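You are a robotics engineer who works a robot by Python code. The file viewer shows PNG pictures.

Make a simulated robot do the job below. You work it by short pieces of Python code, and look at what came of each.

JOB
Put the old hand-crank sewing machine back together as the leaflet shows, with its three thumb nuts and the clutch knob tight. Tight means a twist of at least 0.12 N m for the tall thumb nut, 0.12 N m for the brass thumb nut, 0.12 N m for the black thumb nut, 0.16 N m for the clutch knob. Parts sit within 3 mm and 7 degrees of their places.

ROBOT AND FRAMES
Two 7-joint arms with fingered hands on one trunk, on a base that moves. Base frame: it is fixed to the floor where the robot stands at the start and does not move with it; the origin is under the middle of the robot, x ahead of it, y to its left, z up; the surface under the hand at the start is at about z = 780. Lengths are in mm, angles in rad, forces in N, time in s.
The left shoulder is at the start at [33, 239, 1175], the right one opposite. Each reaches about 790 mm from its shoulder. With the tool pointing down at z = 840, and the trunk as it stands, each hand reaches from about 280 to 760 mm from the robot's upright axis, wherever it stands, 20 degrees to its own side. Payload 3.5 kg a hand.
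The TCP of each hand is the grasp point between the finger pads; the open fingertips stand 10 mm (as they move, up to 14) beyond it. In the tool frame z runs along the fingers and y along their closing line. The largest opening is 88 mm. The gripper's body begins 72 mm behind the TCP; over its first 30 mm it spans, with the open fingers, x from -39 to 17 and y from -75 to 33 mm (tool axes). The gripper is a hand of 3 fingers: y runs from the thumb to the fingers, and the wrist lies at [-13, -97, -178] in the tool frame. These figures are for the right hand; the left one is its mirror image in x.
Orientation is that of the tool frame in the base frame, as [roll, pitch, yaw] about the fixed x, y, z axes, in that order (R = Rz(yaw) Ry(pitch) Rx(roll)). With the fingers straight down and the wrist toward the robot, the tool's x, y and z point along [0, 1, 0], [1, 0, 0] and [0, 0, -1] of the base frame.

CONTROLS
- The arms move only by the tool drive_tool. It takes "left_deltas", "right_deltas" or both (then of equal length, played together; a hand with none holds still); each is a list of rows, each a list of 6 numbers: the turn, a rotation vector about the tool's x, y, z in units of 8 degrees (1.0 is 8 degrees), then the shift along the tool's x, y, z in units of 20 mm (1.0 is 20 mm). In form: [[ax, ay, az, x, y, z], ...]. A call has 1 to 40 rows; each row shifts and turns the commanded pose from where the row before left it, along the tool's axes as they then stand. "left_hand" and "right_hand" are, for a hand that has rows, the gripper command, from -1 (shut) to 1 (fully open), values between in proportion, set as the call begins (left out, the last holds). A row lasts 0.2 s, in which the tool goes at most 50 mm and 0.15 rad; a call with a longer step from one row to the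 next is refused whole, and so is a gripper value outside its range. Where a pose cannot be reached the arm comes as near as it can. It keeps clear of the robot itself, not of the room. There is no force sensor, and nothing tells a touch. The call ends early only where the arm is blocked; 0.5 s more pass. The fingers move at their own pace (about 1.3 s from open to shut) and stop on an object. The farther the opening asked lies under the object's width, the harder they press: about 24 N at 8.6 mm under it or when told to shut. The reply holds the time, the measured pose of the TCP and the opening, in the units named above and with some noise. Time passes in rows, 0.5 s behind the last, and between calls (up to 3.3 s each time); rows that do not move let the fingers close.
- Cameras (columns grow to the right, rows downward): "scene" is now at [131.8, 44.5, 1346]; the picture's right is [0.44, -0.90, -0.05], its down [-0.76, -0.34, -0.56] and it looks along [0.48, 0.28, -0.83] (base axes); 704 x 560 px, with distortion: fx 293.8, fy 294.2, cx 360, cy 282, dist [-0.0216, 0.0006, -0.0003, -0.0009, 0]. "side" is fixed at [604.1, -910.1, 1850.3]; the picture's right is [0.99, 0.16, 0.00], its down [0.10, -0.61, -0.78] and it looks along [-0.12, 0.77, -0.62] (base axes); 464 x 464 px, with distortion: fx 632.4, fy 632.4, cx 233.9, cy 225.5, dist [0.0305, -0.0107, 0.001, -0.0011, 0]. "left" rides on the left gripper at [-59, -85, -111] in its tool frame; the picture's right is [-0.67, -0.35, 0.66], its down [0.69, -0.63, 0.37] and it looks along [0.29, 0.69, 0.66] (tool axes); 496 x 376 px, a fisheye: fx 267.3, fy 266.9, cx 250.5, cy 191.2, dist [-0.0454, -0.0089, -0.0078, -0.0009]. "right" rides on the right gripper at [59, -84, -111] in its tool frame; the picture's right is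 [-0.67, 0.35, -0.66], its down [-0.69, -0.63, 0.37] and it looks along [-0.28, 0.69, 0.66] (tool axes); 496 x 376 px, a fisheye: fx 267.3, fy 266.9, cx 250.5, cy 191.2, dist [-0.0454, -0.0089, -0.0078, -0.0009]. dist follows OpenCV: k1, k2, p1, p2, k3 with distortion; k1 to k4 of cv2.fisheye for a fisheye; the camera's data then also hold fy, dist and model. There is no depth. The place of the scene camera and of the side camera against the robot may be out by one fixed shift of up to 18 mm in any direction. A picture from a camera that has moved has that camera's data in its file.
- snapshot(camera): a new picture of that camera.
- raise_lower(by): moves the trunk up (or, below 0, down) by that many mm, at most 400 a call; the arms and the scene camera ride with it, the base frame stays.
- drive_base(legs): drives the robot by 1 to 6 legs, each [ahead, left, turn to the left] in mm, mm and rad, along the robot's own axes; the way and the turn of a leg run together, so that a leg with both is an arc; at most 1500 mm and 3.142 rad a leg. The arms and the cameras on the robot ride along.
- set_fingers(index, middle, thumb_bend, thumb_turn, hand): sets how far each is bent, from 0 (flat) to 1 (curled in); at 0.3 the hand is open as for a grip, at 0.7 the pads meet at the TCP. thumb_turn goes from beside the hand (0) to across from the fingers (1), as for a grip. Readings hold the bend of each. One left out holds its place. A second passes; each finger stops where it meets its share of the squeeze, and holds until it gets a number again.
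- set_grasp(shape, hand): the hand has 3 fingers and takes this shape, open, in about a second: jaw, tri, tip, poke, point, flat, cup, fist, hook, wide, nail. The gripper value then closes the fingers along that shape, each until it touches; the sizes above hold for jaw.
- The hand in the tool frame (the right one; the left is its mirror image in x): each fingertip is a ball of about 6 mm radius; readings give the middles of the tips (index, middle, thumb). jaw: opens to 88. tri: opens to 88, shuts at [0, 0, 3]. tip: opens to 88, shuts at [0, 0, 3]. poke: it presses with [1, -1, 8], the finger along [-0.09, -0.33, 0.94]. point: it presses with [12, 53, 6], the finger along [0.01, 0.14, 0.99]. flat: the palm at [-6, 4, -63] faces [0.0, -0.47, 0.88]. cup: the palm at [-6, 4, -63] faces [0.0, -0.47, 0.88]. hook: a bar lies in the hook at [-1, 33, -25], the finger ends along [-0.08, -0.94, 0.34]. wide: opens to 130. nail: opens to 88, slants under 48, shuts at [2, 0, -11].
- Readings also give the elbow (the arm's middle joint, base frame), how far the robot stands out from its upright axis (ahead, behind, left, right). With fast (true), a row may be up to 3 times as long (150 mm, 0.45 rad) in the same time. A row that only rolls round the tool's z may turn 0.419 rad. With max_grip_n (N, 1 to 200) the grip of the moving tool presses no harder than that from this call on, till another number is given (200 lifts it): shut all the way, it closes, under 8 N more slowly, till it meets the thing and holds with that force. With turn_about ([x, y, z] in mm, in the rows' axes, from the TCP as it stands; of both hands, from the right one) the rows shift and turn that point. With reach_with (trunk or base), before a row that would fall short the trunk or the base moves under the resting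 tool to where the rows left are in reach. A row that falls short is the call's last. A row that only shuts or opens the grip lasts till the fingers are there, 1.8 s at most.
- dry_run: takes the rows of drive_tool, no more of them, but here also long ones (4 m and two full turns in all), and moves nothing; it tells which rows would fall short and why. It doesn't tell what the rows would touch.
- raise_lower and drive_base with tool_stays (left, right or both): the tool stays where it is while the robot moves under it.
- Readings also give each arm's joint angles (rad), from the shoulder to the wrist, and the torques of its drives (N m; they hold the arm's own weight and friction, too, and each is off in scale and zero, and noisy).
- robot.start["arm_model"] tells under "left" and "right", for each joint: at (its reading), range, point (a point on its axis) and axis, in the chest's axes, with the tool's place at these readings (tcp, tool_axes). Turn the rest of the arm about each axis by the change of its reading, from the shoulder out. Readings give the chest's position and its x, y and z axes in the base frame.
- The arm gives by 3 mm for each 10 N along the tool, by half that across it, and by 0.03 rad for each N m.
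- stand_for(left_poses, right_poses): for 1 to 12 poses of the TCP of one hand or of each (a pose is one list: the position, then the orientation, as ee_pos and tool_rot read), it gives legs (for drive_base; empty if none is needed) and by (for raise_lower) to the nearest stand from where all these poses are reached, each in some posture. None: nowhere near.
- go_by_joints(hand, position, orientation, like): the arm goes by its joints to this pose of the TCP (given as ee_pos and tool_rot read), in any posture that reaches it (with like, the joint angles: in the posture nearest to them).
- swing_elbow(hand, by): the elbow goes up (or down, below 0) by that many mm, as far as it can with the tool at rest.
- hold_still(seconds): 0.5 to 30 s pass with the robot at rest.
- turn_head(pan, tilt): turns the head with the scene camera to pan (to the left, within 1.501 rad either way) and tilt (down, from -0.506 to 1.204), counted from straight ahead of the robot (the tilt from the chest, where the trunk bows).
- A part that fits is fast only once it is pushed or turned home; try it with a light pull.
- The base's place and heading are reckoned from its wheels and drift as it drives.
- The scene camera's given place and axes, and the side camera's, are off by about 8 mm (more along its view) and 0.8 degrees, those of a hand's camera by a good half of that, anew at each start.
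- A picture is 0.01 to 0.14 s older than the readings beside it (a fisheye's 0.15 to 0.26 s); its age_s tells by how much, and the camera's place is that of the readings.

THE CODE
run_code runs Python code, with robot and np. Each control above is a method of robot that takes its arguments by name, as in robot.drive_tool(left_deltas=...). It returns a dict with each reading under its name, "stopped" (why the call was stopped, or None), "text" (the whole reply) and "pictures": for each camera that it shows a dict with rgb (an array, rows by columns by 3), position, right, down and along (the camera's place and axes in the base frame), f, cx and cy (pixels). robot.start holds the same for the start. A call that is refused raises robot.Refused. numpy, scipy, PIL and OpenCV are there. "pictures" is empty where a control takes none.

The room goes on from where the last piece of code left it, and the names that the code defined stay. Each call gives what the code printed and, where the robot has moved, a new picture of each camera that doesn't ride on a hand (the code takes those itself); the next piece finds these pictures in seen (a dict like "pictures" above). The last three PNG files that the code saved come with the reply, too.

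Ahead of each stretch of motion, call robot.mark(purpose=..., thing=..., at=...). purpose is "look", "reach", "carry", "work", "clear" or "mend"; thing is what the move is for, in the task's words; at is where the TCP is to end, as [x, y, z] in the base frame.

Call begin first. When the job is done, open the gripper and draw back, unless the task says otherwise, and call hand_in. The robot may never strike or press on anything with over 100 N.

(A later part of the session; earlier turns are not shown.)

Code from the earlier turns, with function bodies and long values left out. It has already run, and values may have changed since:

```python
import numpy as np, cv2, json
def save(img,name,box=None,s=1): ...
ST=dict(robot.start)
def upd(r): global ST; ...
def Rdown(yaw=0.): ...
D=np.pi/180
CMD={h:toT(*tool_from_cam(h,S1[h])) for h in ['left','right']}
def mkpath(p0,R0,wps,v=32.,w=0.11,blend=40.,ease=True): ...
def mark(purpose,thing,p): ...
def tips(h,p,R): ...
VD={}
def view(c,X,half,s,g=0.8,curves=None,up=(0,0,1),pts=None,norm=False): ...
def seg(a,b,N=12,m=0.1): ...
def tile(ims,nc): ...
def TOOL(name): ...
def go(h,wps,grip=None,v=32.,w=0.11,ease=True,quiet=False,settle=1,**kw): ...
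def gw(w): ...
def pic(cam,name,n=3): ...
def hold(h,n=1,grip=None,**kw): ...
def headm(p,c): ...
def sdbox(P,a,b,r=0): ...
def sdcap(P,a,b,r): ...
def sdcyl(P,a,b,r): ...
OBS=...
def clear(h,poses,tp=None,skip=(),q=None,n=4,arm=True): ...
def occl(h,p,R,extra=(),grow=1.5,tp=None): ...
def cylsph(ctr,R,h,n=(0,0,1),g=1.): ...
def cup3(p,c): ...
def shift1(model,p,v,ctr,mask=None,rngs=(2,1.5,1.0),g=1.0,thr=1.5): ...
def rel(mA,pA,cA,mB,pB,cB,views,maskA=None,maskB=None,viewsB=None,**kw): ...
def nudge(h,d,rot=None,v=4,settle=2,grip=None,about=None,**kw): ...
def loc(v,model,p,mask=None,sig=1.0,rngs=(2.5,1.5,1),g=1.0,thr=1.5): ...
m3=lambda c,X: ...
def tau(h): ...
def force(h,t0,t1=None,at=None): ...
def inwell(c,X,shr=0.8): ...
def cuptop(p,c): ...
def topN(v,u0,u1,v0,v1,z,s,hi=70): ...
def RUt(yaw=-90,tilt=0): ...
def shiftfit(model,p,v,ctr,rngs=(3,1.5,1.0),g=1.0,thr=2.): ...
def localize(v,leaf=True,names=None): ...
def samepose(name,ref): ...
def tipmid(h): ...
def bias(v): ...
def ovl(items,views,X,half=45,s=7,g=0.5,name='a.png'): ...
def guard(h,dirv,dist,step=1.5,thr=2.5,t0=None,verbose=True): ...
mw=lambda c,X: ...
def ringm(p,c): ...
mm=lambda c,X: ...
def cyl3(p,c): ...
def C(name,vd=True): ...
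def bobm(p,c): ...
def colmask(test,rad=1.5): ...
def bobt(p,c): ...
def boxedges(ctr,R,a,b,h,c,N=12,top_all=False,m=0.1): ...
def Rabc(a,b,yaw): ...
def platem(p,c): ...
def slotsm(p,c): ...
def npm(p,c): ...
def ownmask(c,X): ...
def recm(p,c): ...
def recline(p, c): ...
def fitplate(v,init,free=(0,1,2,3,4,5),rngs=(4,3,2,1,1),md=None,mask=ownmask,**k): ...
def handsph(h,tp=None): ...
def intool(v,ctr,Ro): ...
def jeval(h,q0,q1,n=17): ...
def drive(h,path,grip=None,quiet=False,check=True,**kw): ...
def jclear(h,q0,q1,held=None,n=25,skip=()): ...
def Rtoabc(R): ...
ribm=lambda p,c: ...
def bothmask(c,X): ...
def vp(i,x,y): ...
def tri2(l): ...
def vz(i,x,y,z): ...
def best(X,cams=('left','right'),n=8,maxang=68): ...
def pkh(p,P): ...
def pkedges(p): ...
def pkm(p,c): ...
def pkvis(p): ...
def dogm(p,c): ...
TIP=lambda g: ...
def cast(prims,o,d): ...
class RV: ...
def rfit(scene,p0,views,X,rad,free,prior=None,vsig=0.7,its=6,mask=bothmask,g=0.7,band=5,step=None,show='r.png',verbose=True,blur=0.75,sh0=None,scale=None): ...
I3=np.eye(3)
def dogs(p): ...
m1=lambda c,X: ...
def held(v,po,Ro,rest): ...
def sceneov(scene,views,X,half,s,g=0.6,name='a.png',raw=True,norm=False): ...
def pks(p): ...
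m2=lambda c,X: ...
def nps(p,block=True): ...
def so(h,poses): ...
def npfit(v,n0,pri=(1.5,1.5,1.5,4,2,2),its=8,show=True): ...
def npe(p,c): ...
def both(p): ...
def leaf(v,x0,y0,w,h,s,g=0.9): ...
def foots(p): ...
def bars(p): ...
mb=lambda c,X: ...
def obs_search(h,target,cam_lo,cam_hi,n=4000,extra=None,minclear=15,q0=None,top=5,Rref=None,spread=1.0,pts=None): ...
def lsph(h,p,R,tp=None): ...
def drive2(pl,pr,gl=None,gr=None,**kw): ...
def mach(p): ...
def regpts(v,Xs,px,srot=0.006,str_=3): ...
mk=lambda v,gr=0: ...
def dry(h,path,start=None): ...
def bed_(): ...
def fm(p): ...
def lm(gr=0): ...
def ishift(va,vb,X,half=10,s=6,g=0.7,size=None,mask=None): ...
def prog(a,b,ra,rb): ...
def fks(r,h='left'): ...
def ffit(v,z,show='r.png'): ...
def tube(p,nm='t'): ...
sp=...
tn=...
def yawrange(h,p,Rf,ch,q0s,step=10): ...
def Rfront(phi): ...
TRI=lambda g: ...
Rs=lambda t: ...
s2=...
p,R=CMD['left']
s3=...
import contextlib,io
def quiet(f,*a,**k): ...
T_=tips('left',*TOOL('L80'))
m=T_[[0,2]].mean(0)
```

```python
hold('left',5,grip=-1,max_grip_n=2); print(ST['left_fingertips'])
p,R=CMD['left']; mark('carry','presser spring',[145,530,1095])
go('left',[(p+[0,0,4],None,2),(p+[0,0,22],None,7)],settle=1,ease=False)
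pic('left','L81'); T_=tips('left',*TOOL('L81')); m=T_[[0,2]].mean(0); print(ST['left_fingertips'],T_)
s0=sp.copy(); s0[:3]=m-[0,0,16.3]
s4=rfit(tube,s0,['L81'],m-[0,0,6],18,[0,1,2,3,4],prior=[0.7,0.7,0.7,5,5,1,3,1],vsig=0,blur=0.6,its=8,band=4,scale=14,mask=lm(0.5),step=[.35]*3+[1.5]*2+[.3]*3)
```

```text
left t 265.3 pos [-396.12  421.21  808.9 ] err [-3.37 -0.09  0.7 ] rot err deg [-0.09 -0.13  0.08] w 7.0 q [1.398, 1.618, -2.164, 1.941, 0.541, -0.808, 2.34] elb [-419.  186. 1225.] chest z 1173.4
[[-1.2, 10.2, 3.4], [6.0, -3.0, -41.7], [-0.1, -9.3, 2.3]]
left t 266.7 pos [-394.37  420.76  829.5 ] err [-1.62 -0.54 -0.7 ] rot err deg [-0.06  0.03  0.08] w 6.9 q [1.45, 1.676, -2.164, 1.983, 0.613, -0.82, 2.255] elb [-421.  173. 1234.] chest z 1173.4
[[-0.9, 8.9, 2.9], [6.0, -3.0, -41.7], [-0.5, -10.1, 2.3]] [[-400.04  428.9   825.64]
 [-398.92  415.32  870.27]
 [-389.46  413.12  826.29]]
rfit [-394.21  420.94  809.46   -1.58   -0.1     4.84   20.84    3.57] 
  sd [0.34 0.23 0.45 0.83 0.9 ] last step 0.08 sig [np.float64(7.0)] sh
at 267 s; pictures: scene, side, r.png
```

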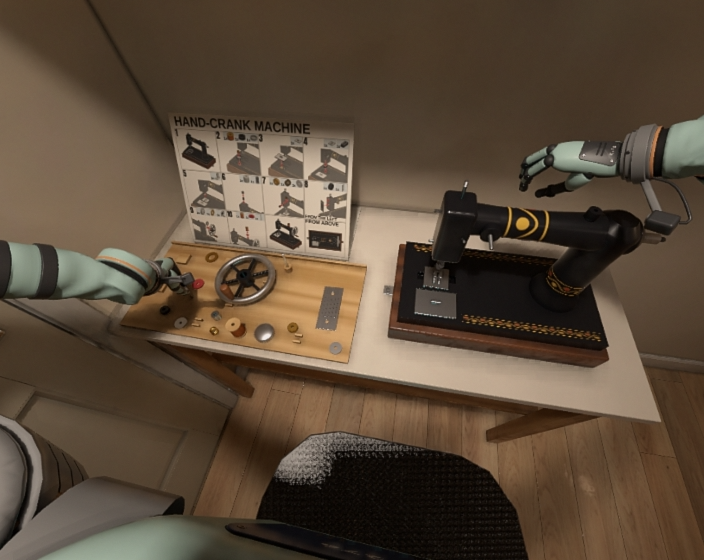

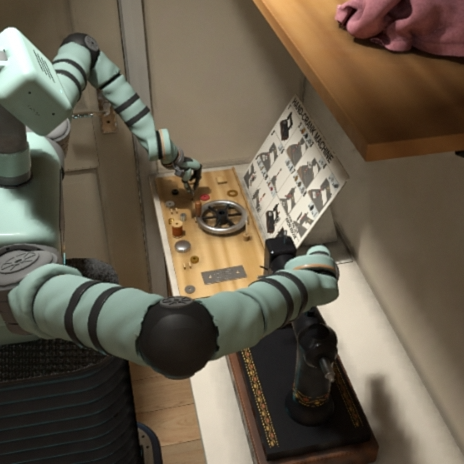

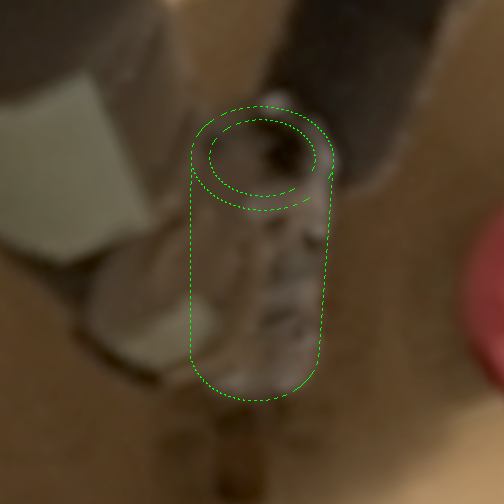

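```python
def stud(p):
    u,v,zt,r,r2=p[:5]
    return [('c',np.array([u,v,(1057+zt-9)/2]),I3,(r,(zt-9-1057)/2),'st'),('c',np.array([u,v,zt-5.2]),I3,(r2,3.8),'th'),('c',np.array([u,v,zt-0.7]),I3,(r2,0.7,0,r2-1.1),'th')]
st=np.array([145.3,530.5,1089,2.3,2.6])
save(tile([view(v,[145,530,1075],24,10,0.7,curves=[seg(np.array([145.3,530.5,1057]),np.array([145.3,530.5,1089]),12,0)]) for v in('R52','L46','R4')],3),'a.png')
po,Ro=intool('L81',s4[:3],Rabc(s4[3],s4[4],0)); print(po)
Rb=Rdown(-70*D); pt=np.array([145.3,530.5,1094.5])-Rb@po
p,R=CMD['left']
wp=[(p+[3,0,70],None),([-200,440,1030],Rdown(5*D)),([70,500,1128],Rdown(-55*D)),(pt+[-10,-5,8],Rb,18),(pt,Rb,8)]
path=mkpath(p,R,wp,v=42,w=0.13); print(len(path)); clear('left',path,n=5); print(dry('left',path))
```

```text
[-1.1  -0.92 19.11]
23
clear: [('topstud', (16.7, 'index', 22)), ('pspring', (16.7, 'index', 0)), ('tray', (44.4, 'index', 0)), ('head', (46.7, 'index', 22)), ('table', (49.4, 'index', 0))] | IK fail [] q end [ 1.94  0.74 -1.48  1.49  2.27 -1.03  0.16] mg 0.12
every row is in reach
at 267 s; pictures: scene, side, a.png
```

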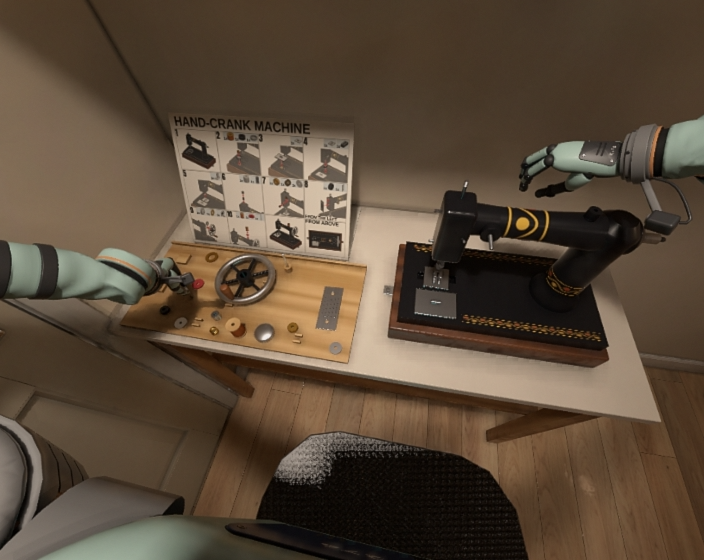

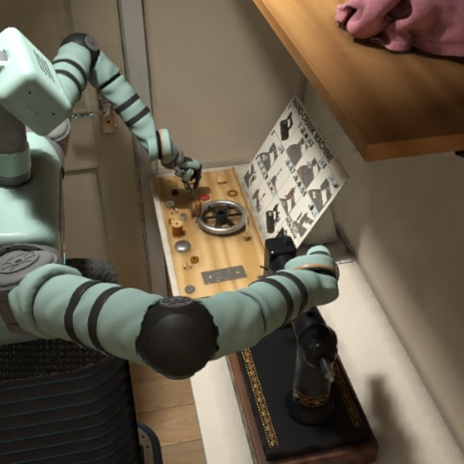

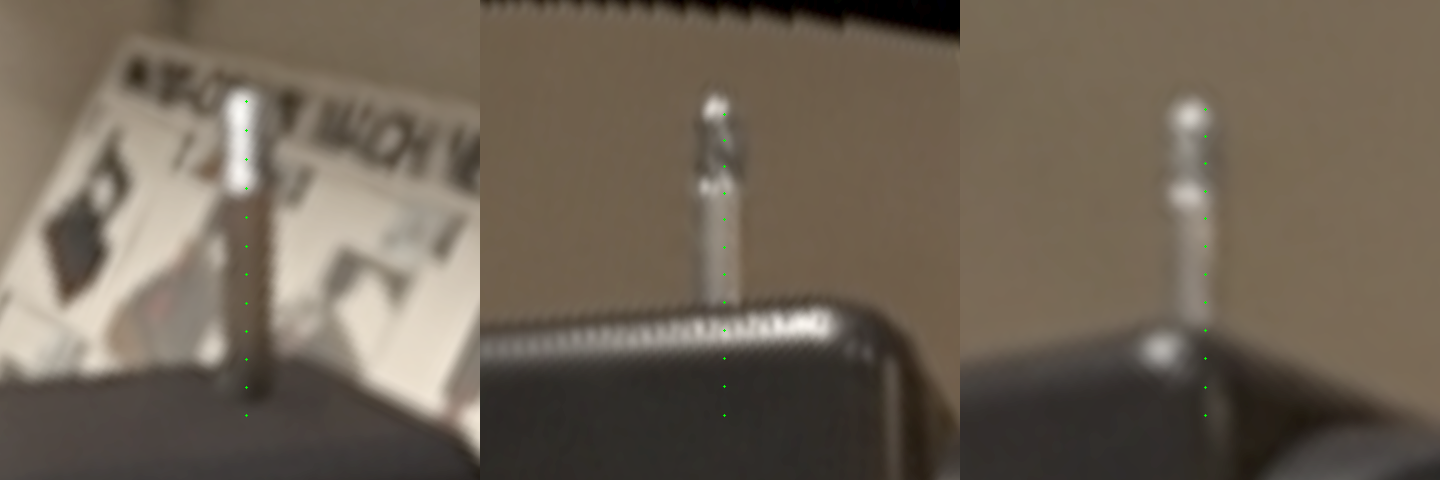

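```python
pt=np.array([144.6,530.6,1096.0])-Rb@po
wp[-2]=(pt+[-10,-5,8],Rb,18); wp[-1]=(pt,Rb,8)
path=mkpath(p,R,wp,v=42,w=0.13)
drive('left',path+[path[-1]]*2)
pic('left','L82'); pic('right','R53'); samepose('R53','R52'); print(ST['left_fingertips'])
pp,RR_=TOOL('L82'); s5=np.r_[pp+RR_@po,0,0,sp[5:]]; print(s5)
st=np.array([144.4,530.5,1090,2.3,2.5])
sceneov(stud(st)+tube(s5),['L82','R53'],[144.5,530.5,1092],30,11,g=0.7)
```

```text
left t 272.3 pos [ 143.32  534.04 1113.2 ] err [-1.77  2.09 -1.91] rot err deg [0.04 0.05 0.34] w 6.8 q [1.92, 0.742, -1.44, 1.499, 2.239, -1.051, 0.188] elb [-202.  365. 1294.] chest z 1175.7
[[-0.9, 8.9, 2.9], [6.0, -3.0, -41.7], [0.2, -9.7, 1.5]]
[ 143.74  531.04 1093.22    0.      0.      4.84   20.84    3.57]
at 272 s; pictures: scene, side, a.png
```

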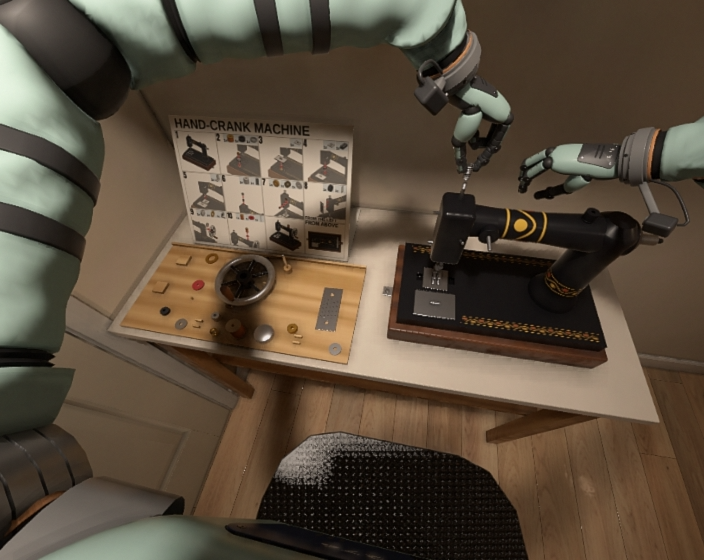

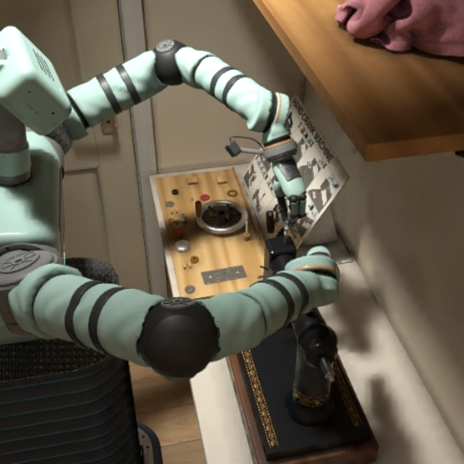

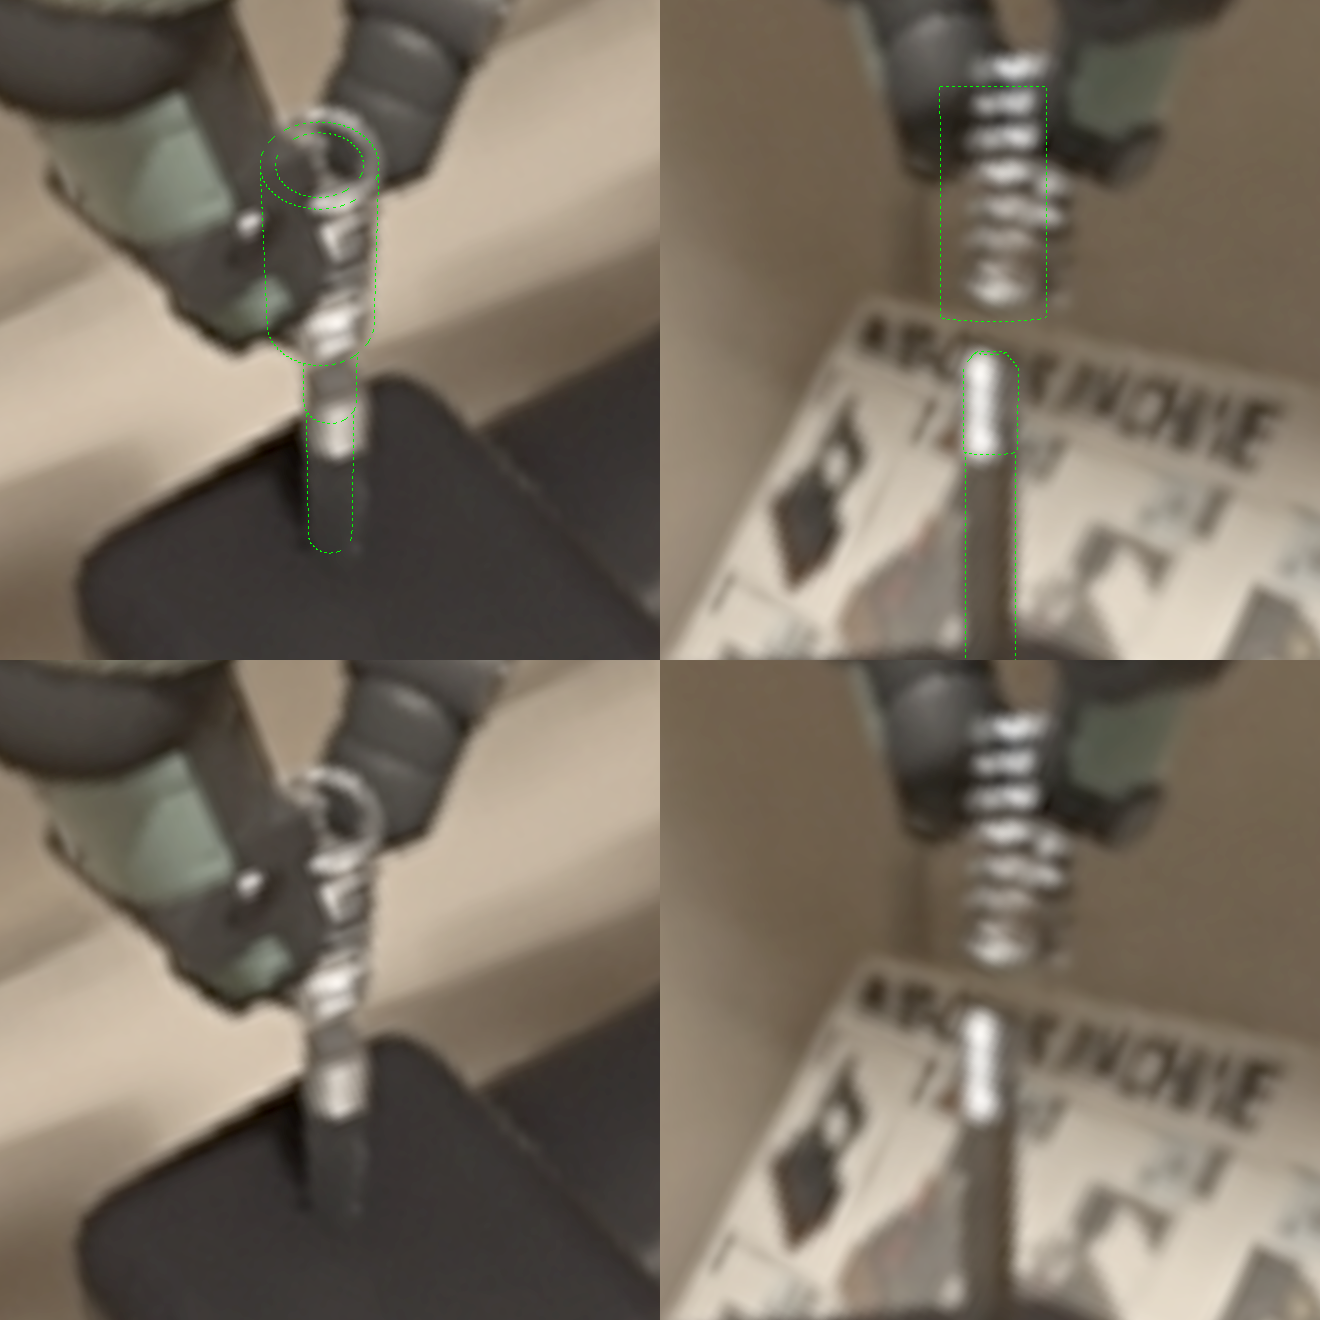

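```python
def ruler(im,s,half):
    im=im.copy(); h,w=im.shape[:2]
    for k in range(-int(half),int(half)+1):
        x=int(w/2+k*s); cv2.line(im,(x,0),(x,12 if k%5==0 else 5),(0,255,255),1); y=int(h/2+k*s); cv2.line(im,(0,y),(12 if k%5==0 else 5,y),(0,255,255),1)
    return im
def lat(v,X):
    a=np.array(X)-C(v)['position']; e=np.cross(a,[0,0,1.]); return e/np.linalg.norm(e)
X=[144.5,530.5,1092]
save(tile([ruler(view(v,X,(14,20),20,0.8,norm=99.5),20,20) for v in('L82','R53')],2),'a.png'); print(lat('L82',X),lat('R53',X))
```

```text
[ 0.81 -0.59  0.  ] [ 0.37  0.93 -0.  ]
at 272 s; pictures: a.png
```

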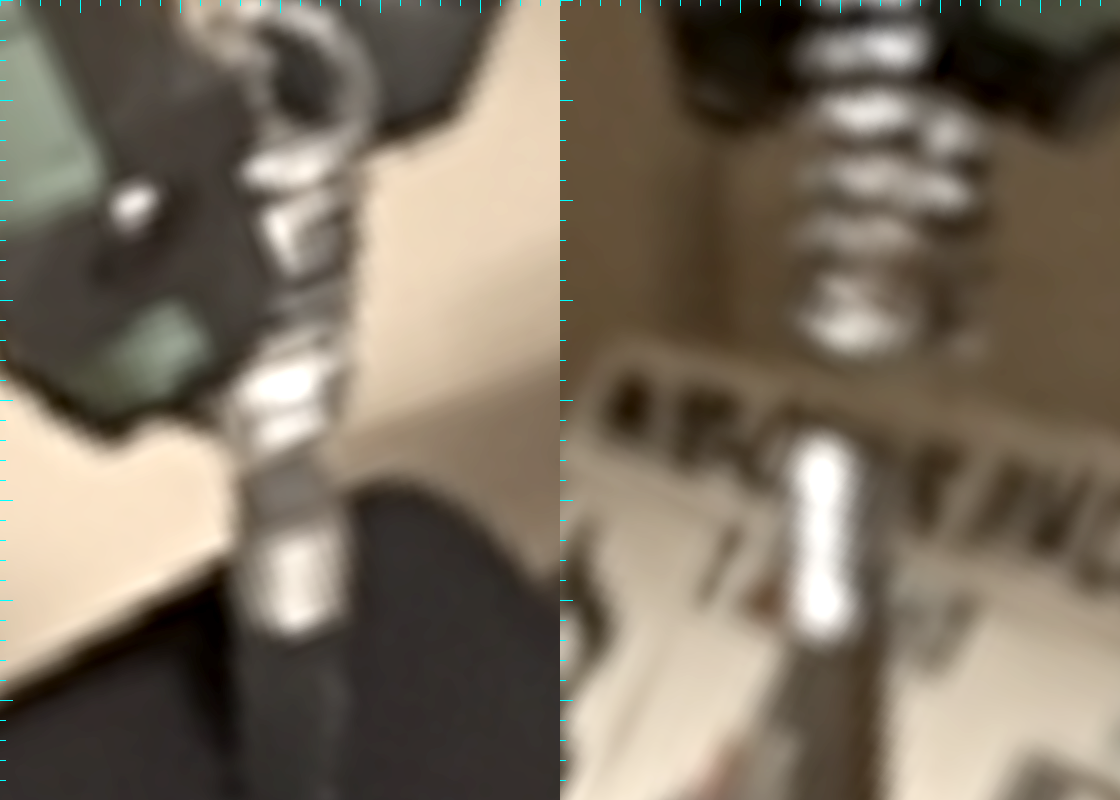

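```python
p,R=CMD['left']
nudge('left',[0.3,-2.6,-3.0],rot=[-1.2,-1.6,0],about=p-[0,0,19],v=1.5,settle=2)
pic('left','L83'); pic('right','R54'); samepose('R54','R52')
save(tile([ruler(view(v,X,(14,20),20,0.8,norm=99.5),20,20) for v in('L83','R54')],2),'a.png')
```

```text
left t 273.4 pos [ 143.33  530.08 1111.8 ] err [-1.53  0.34 -0.3 ] rot err deg [ 0.21  0.29 -0.17] w 6.8 q [1.897, 0.749, -1.424, 1.504, 2.255, -1.042, 0.171] elb [-203.  365. 1288.] chest z 1175.7
at 273 s; pictures: scene, side, a.png
```

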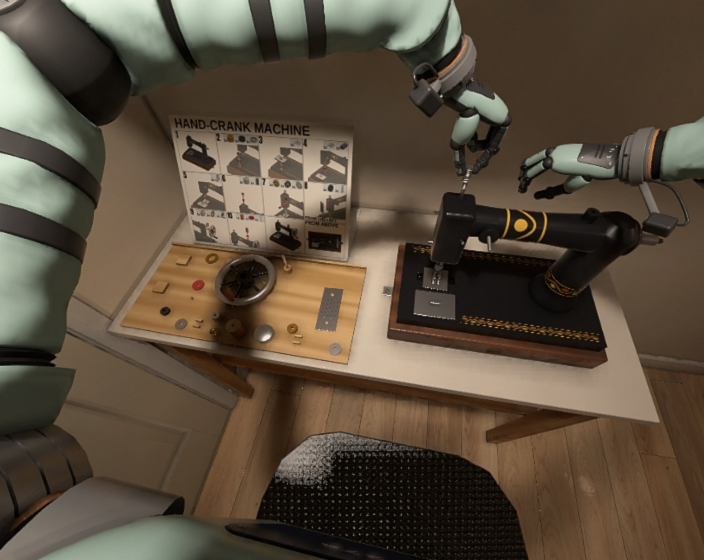

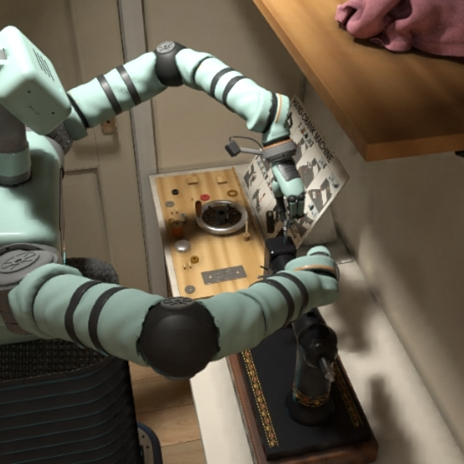

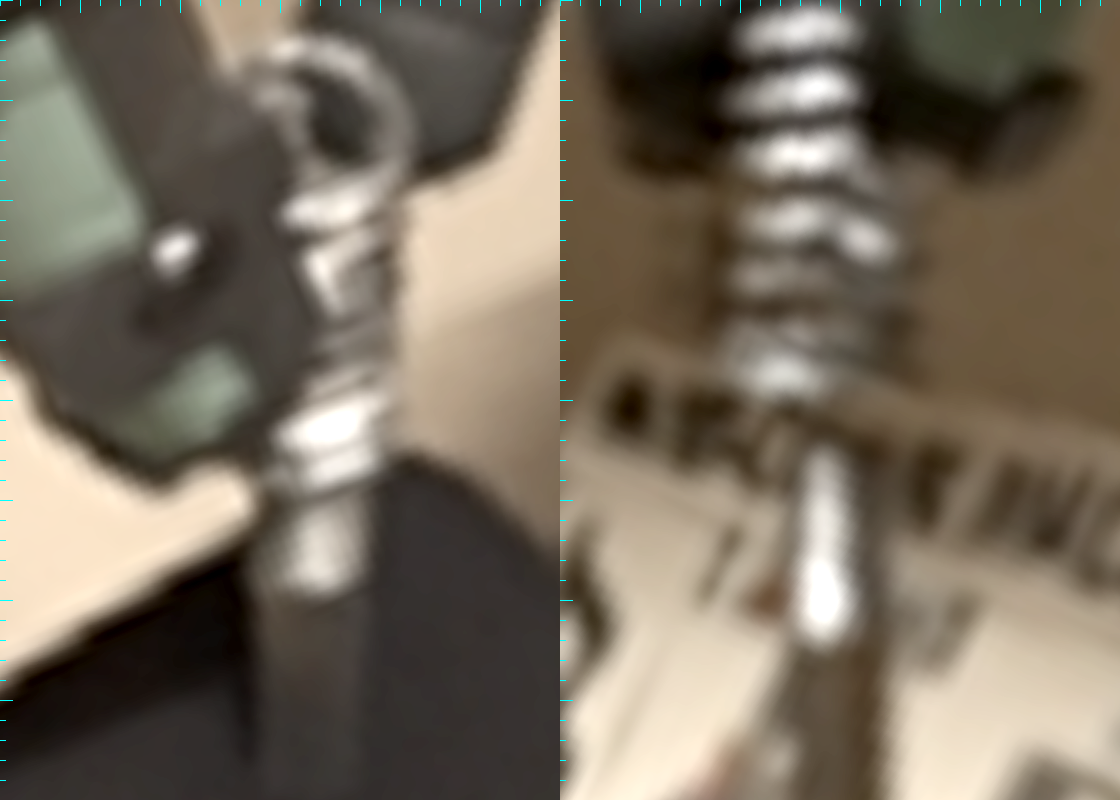

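```python
p,R=CMD['left']; t0=tau('left')
go('left',[(p+[0.8,0.1,-0.8],None,0.8),(p+[0.8,0.1,-8],None,1.8)],ease=False,settle=2); print(force('left',t0),ST['left_fingertips'])
pic('left','L84'); pic('right','R55'); samepose('R55','R52')
save(tile([ruler(view(v,X,(14,20),20,0.8,norm=99.5),20,20) for v in('L84','R55')],2),'a.png')
```

```text
left t 275.3 pos [ 144.15  530.85 1103.5 ] err [-1.51  1.   -0.6 ] rot err deg [ 0.06  0.05 -0.16] w 6.9 q [1.883, 0.744, -1.429, 1.51, 2.234, -1.026, 0.171] elb [-203.  364. 1280.] chest z 1175.7
[0.37 0.06 0.1 ] [[-0.9, 8.9, 2.9], [6.0, -3.0, -41.7], [0.2, -9.7, 1.5]]
at 275 s; pictures: scene, side, a.png
```

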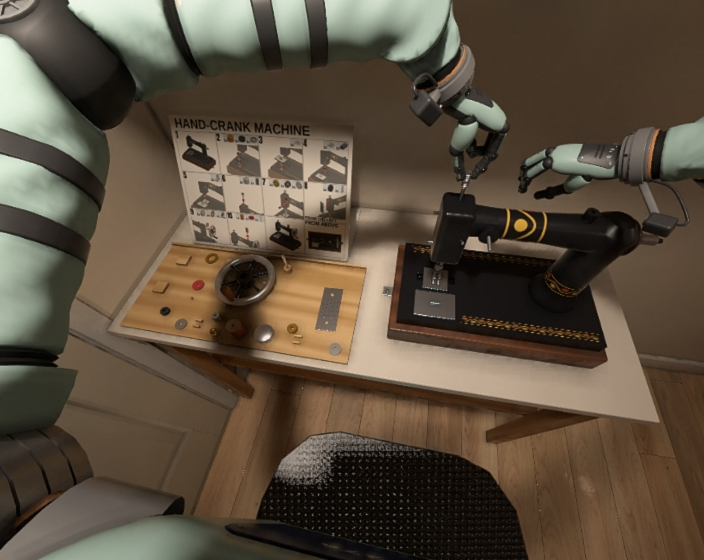

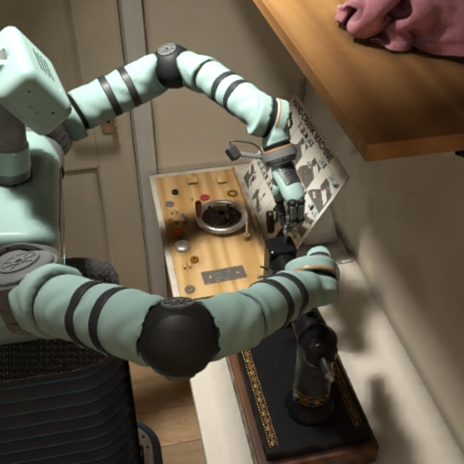

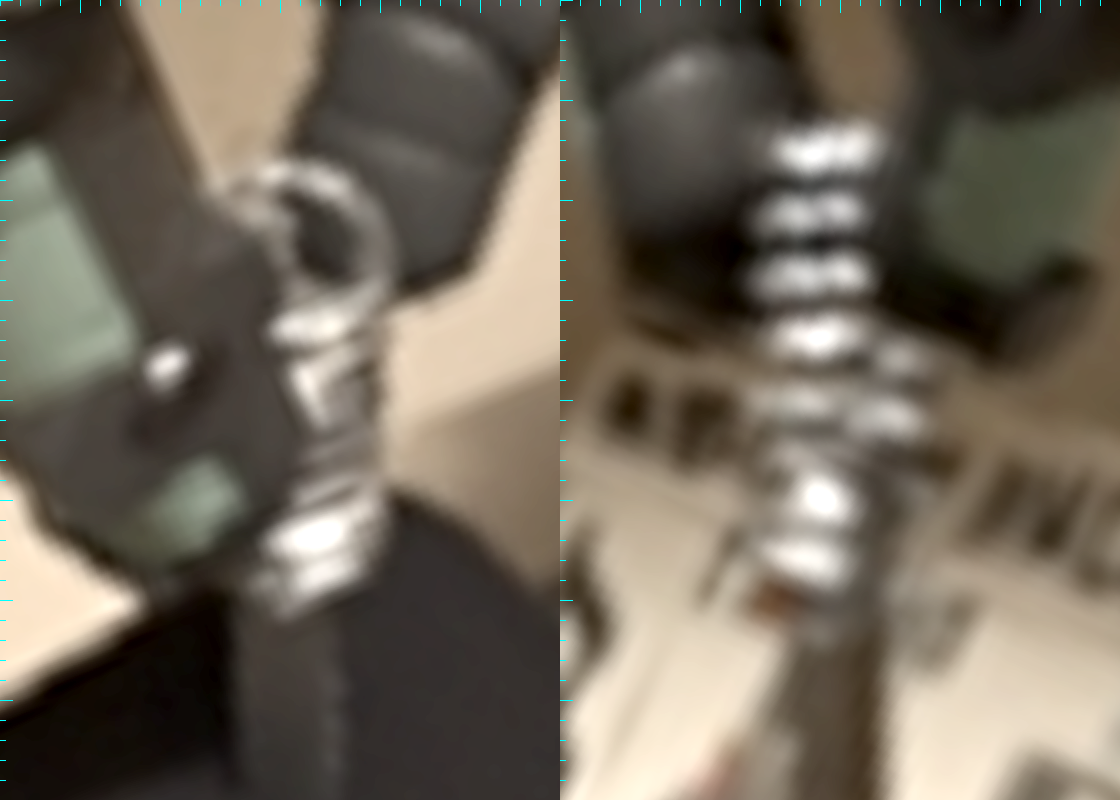

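```python
nudge('left',[0,0,-21],v=5,settle=1); print(force('left',t0),ST['left_fingertips'])
p,R=CMD['left']; mark('clear','presser spring',p+[-10,-5,45])
go('left',[(p+[0,0,0.6],None,0.3),(p+[0,0,25],None,9),(p+[-14,-8,45],None,12)],grip=gw(22),settle=2,ease=False)
pic('left','L85'); pic('right','R56'); samepose('R56','R52')
X=[144.5,530.5,1075]
save(tile([ruler(view(v,X,(16,22),18,0.7,norm=99.5),18,22) for v in('L85','R56')],2),'a.png')
tn=rfit(tube,tn,['L78','L79','L35','L65'],[-311,384,796],17,[0,1,2,5,6,7],prior=[2,2,.4,1,1,1,3,1],vsig=[.3,.3,.7,1],blur=0.6,its=8,band=4,show='b.png')
```

```text
left t 276.6 pos [ 144.52  530.71 1082.4 ] err [-1.13  0.86 -0.7 ] rot err deg [ 0.31  0.2  -0.22] w 6.9 q [1.868, 0.742, -1.466, 1.531, 2.199, -0.967, 0.157] elb [-207.  368. 1274.] chest z 1175.6
[0.08 0.15 0.68] [[-0.9, 8.9, 2.9], [7.0, -3.3, -42.5], [-0.9, -9.1, 1.8]]
left t 279.7 pos [ 131.47  519.79 1125.7 ] err [-0.19 -2.06 -2.4 ] rot err deg [ 0.31  0.2  -0.22] w 21.7 q [1.923, 0.806, -1.424, 1.559, 2.283, -1.056, 0.185] elb [-221.  359. 1295.] chest z 1175.6
rfit [-311.18  383.76  788.58    0.      0.      8.14   14.93    3.24] 
  sd [0.2  0.2  0.28 0.01 0.25 0.01] last step 0.08 sig [np.float64(6.8), np.float64(8.4), np.float64(4.6), np.float64(8.9)] sh [[0.1, -0.1, -0.2], [0.0, -0.0, -0.1], [-0.6, 1.0, 0.2], [0.0, -1.0, 2.0]]
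at 280 s; pictures: scene, side, a.png, b.png
```

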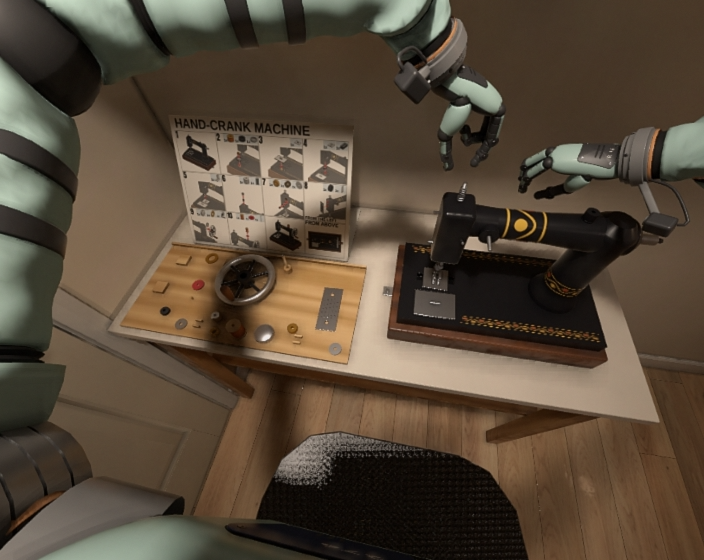

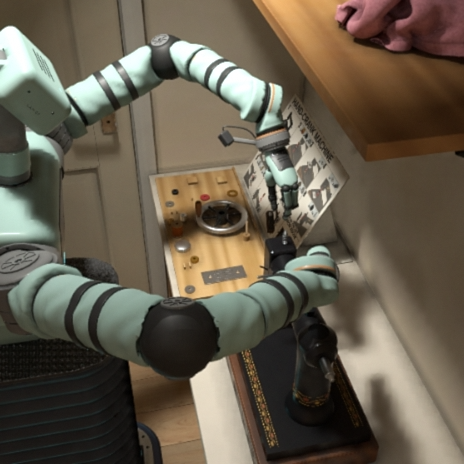

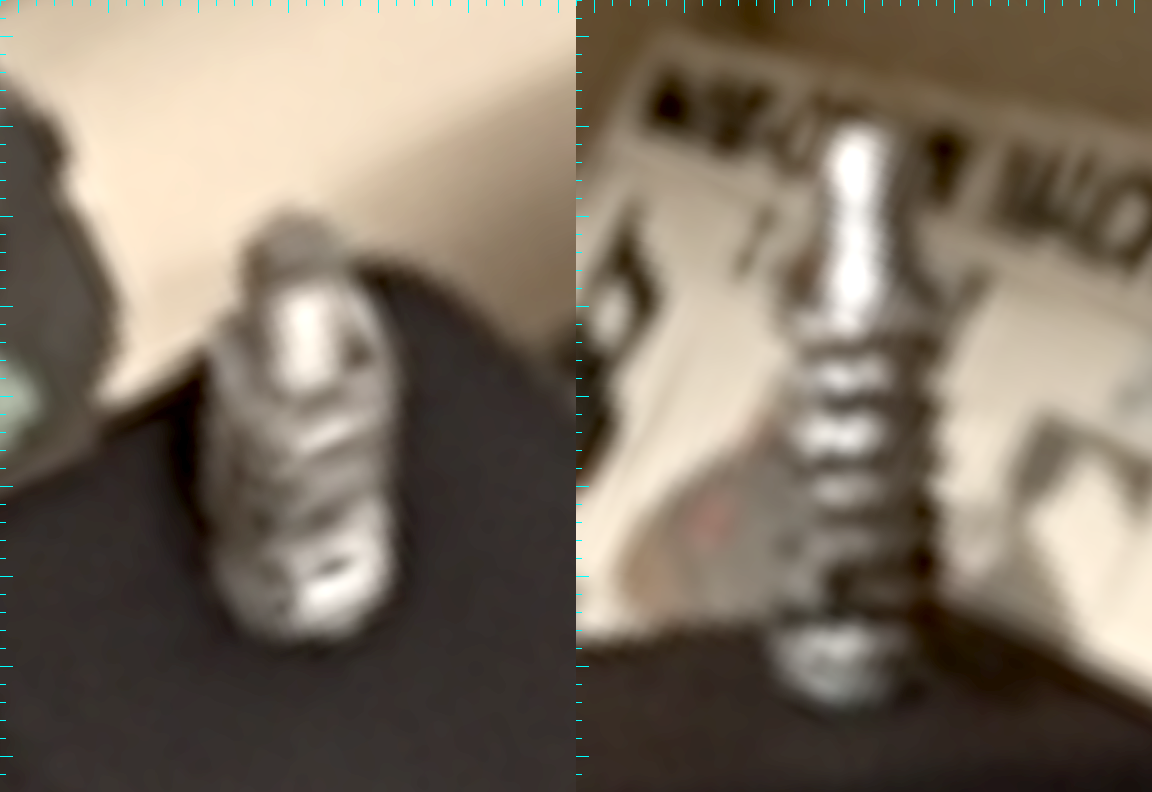

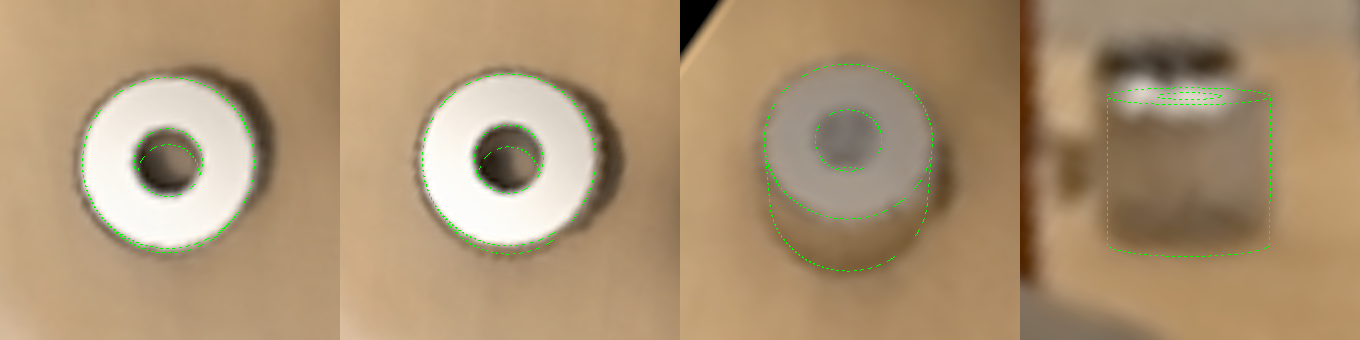

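```python
OBS.pop('pspring',None)
Rk=Rdown(40*D); pq=np.array([-311.2,383.8,797.2+2.8]); mark('reach','tall thumb nut',pq)
upd(robot.set_grasp(shape='tri',hand='left'))
p,R=CMD['left']
wp=[([50,490,1120],Rdown(-55*D)),([-200,400,1000],Rdown(15*D)),(pq+[-4,-4,85],Rk),(pq+[0.8,0,20],Rk,14)]
path=mkpath(p,R,wp,v=42,w=0.13); print(len(path)); clear('left',path+[(pq,Rk)],TRI(36),n=5)
drive('left',path+[path[-1]]*2,grip=gw(23),max_grip_n=5)
pic('left','L86'); quiet(localize,'L86',leaf=True,names=['felt','wash','disc2','bnut']); print(VD['L86'],bias('L86'))
t2=rfit(tube,tn,['L86'],[-311,384,796],18,[0,1,6],prior=[1.,1.,0.3,1,1,1,1,1],vsig=0,blur=0.6,its=8,band=4,scale=14,mask=lm(0.5))
print(ST['left_fingertips'],(t2[:3]-TOOL('L86')[0]),(t2[:3]-TOOL('L86')[0])@TOOL('L86')[1])
save(C('L86')['rgb'],'a.png',s=2)
```

```text
23
clear: [('tray', (2.8, 'index', 23)), ('wheel', (7.3, 'index', 23)), ('table', (7.8, 'index', 23)), ('spool', (18.1, 'thumb', 23)), ('topstud', (29.2, 'middle', 0))] | IK fail [10, 11, 12, 13] q end [ 1.59  1.39 -2.46  2.16  0.57 -1.18  2.87] mg 0.03
left t 287.3 pos [-311.31  384.78  819.8 ] err [-0.91  0.98 -0.2 ] rot err deg [ 0.08  0.22 -0.17] w 23.5 q [-0.054, 1.192, -0.295, 2.211, 0.822, -1.625, 1.981] elb [-423.   65. 1050.] chest z 1173.2
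[ 0.    0.    0.   -0.61  0.02  0.46] [-2.72  0.31 -0.48]
rfit [-310.56  384.29  788.58    0.      0.      8.14   15.46    3.24] 
  sd [0.26 0.13 0.34] last step 0.01 sig [np.float64(6.4)] sh 
[[-6.8, 18.0, 3.0], [7.0, 17.9, 4.5], [1.2, -19.2, 2.4]] [  2.56   0.19 -30.95] [-2.13 -1.64 30.94]
at 287 s; pictures: scene, side, r.png, a.png
```

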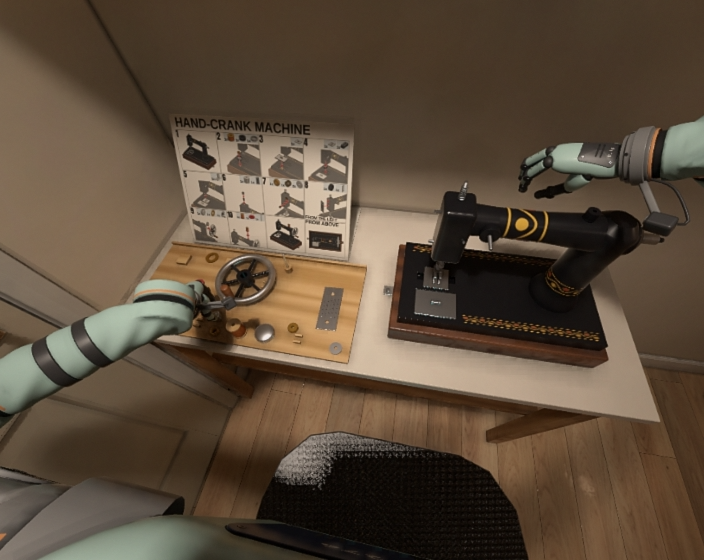

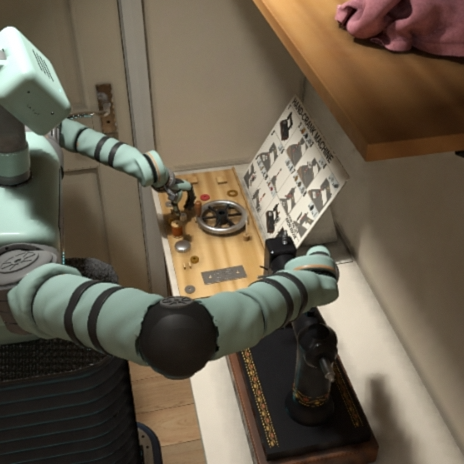

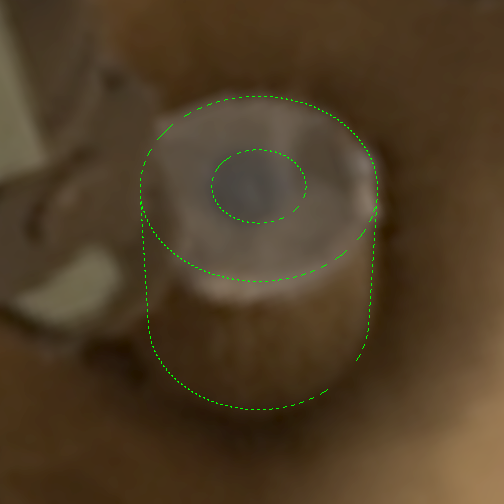

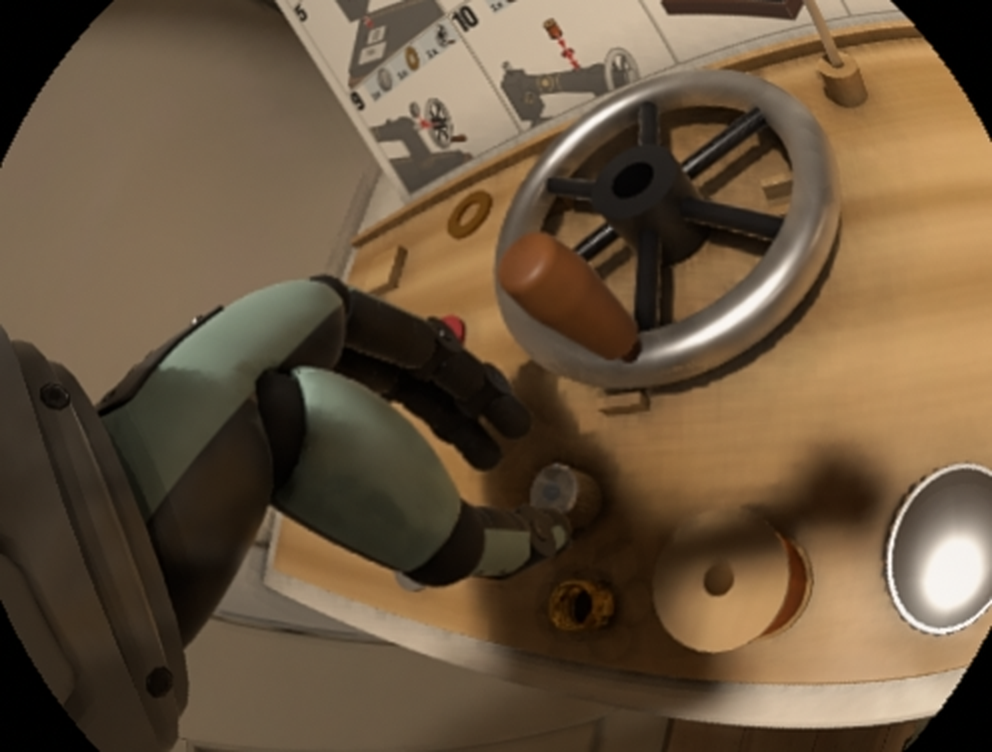

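```python
p,R=CMD['left']; t0=tau('left')
go('left',[(p+[1.5,0,-7],None,5),(p+[1.5,0,-19.5],None,5)],ease=False,settle=2)
pic('left','L87'); quiet(localize,'L87',leaf=True,names=['felt','wash','disc2','bnut']); print(VD['L87'],bias('L87'),force('left',t0))
tn[6]=14.2
t2=rfit(tube,tn,['L87'],[-311,384,796],18,[0,1],prior=[.7,.7,0.3,1,1,1,1,1],vsig=0,blur=0.6,its=8,band=4,scale=14,mask=lm(0.5))
print(ST['left_fingertips'],(t2[:3]-TOOL('L87')[0]),(t2[:3]-TOOL('L87')[0])@TOOL('L87')[1])
```

```text
left t 288.6 pos [-309.72  383.33  799.1 ] err [-0.82 -0.47 -1.4 ] rot err deg [ 0.08  0.22 -0.17] w 23.5 q [-0.054, 1.15, -0.335, 2.171, 0.752, -1.587, 1.965] elb [-413.   63. 1039.] chest z 1173.2
[ 0.    0.   -0.    0.37 -0.04  0.45] [-2.48  0.37 -1.07] [ 0.34 -0.41  0.4 ]
rfit [-312.28  384.65  788.58    0.      0.      8.14   14.2     3.24] 
  sd [0.08 0.07] last step 0.03 sig [np.float64(6.1)] sh 
[[-6.8, 18.0, 3.0], [7.0, 17.9, 4.5], [1.2, -19.2, 2.4]] [ -0.9    0.48 -10.85] [ 0.38  0.9  10.86]
at 289 s; pictures: scene, side, r.png
```

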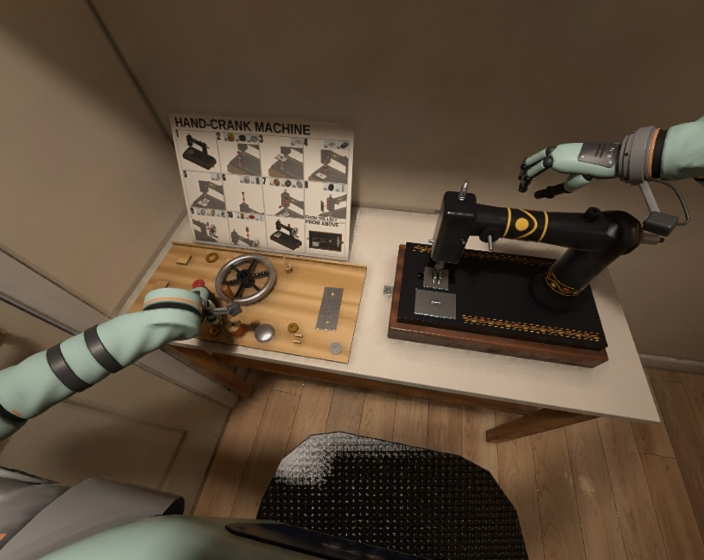

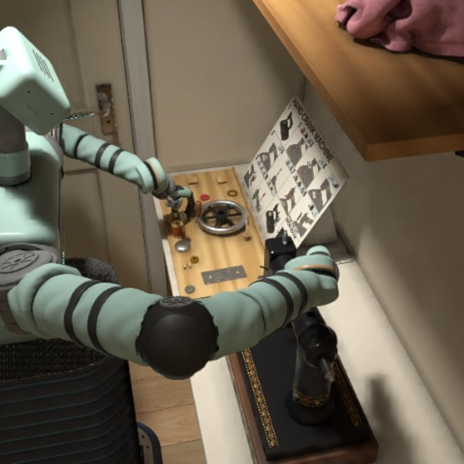

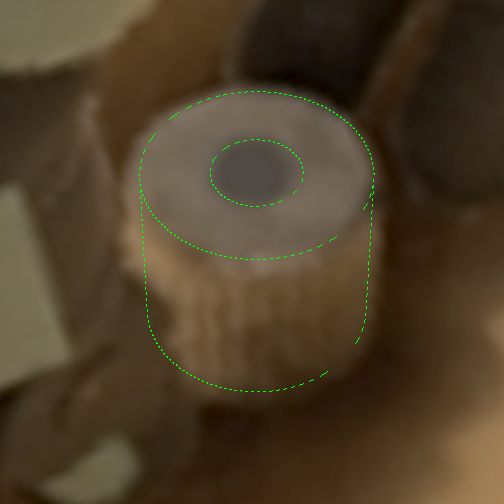

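```python
hold('left',5,grip=-1,max_grip_n=5); print(ST['left_fingertips'])
p,R=CMD['left']; mark('carry','tall thumb nut',[144.5,530.5,1100])
go('left',[(p+[0,0,4],None,2),(p+[0,0,22],None,7)],settle=1,ease=False)
pic('left','L88'); print(ST['left_fingertips'])
tn[5]=8.8; tn[7]=3.0
po=(t2[:3]-TOOL('L87')[0])@TOOL('L87')[1]; pp,RR_=TOOL('L88'); t3=tn.copy(); t3[:3]=pp+RR_@po
t3=rfit(tube,t3,['L88'],t3[:3]+[0,0,7],18,[0,1,2,3,4,5],prior=[.7,.7,0.5,3,3,.3,1,1],vsig=0,blur=0.6,its=8,band=4,scale=14,mask=lm(0.5),step=[.35]*3+[1.5]*2+[.3]*3)
po,Ro=intool('L88',t3[:3],Rabc(t3[3],t3[4],0)); print(po,Ro[:,2])
Rb=Rdown(-25*D); pt=np.array([144.5,530.5,1094.5])-Rb@po-[-1,0.7,-1.2]
p,R=CMD['left']
wp=[(p+[-5,0,75],None),([-170,430,1010],Rdown(25*D)),([70,500,1120],Rdown(-15*D)),(pt+[-10,-5,8],Rb,18),(pt,Rb,8)]
path=mkpath(p,R,wp,v=42,w=0.13); print(len(path)); clear('left',path,n=5); print(dry('left',path))
```

```text
left t 290.2 pos [-309.75  383.24  799.2 ] err [-0.85 -0.56 -1.3 ] rot err deg [ 0.08  0.22 -0.17] w 10.5 q [-0.054, 1.152, -0.335, 2.171, 0.752, -1.587, 1.965] elb [-413.   63. 1039.] chest z 1173.2
[[-8.2, 12.3, 2.9], [7.1, 10.9, 3.8], [0.3, -12.4, 3.0]]
left t 291.8 pos [-310.9   384.73  823.4 ] err [-2.    0.93  0.9 ] rot err deg [ 0.08  0.22 -0.17] w 9.5 q [-0.056, 1.189, -0.284, 2.22, 0.833, -1.641, 1.981] elb [-417.   65. 1048.] chest z 1173.2
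[[-7.8, 11.3, 4.3], [7.8, 10.9, 4.0], [-0.5, -11.6, 3.0]]
rfit [-310.21  384.45  811.14    0.87   -3.59    8.96   14.2     3.  ] 
  sd [0.23 0.17 0.25 0.76 0.67 0.14] last step 0.08 sig [np.float64(5.8)] sh 
[-0.11  0.28 10.73] [ 0.06  0.03 -1.  ]
21
clear: [('topstud', (11.1, 'index', 19)), ('wheel', (18.0, 'index', 0)), ('crank', (28.5, 'index', 0)), ('spool', (28.8, 'thumb', 0)), ('tray', (34.8, 'index', 0))] | IK fail [] q end [ 1.36  0.26 -0.54  1.65  1.53 -2.3   1.52] mg 0.07
every row is in reach
at 292 s; pictures: scene, side, r.png
```

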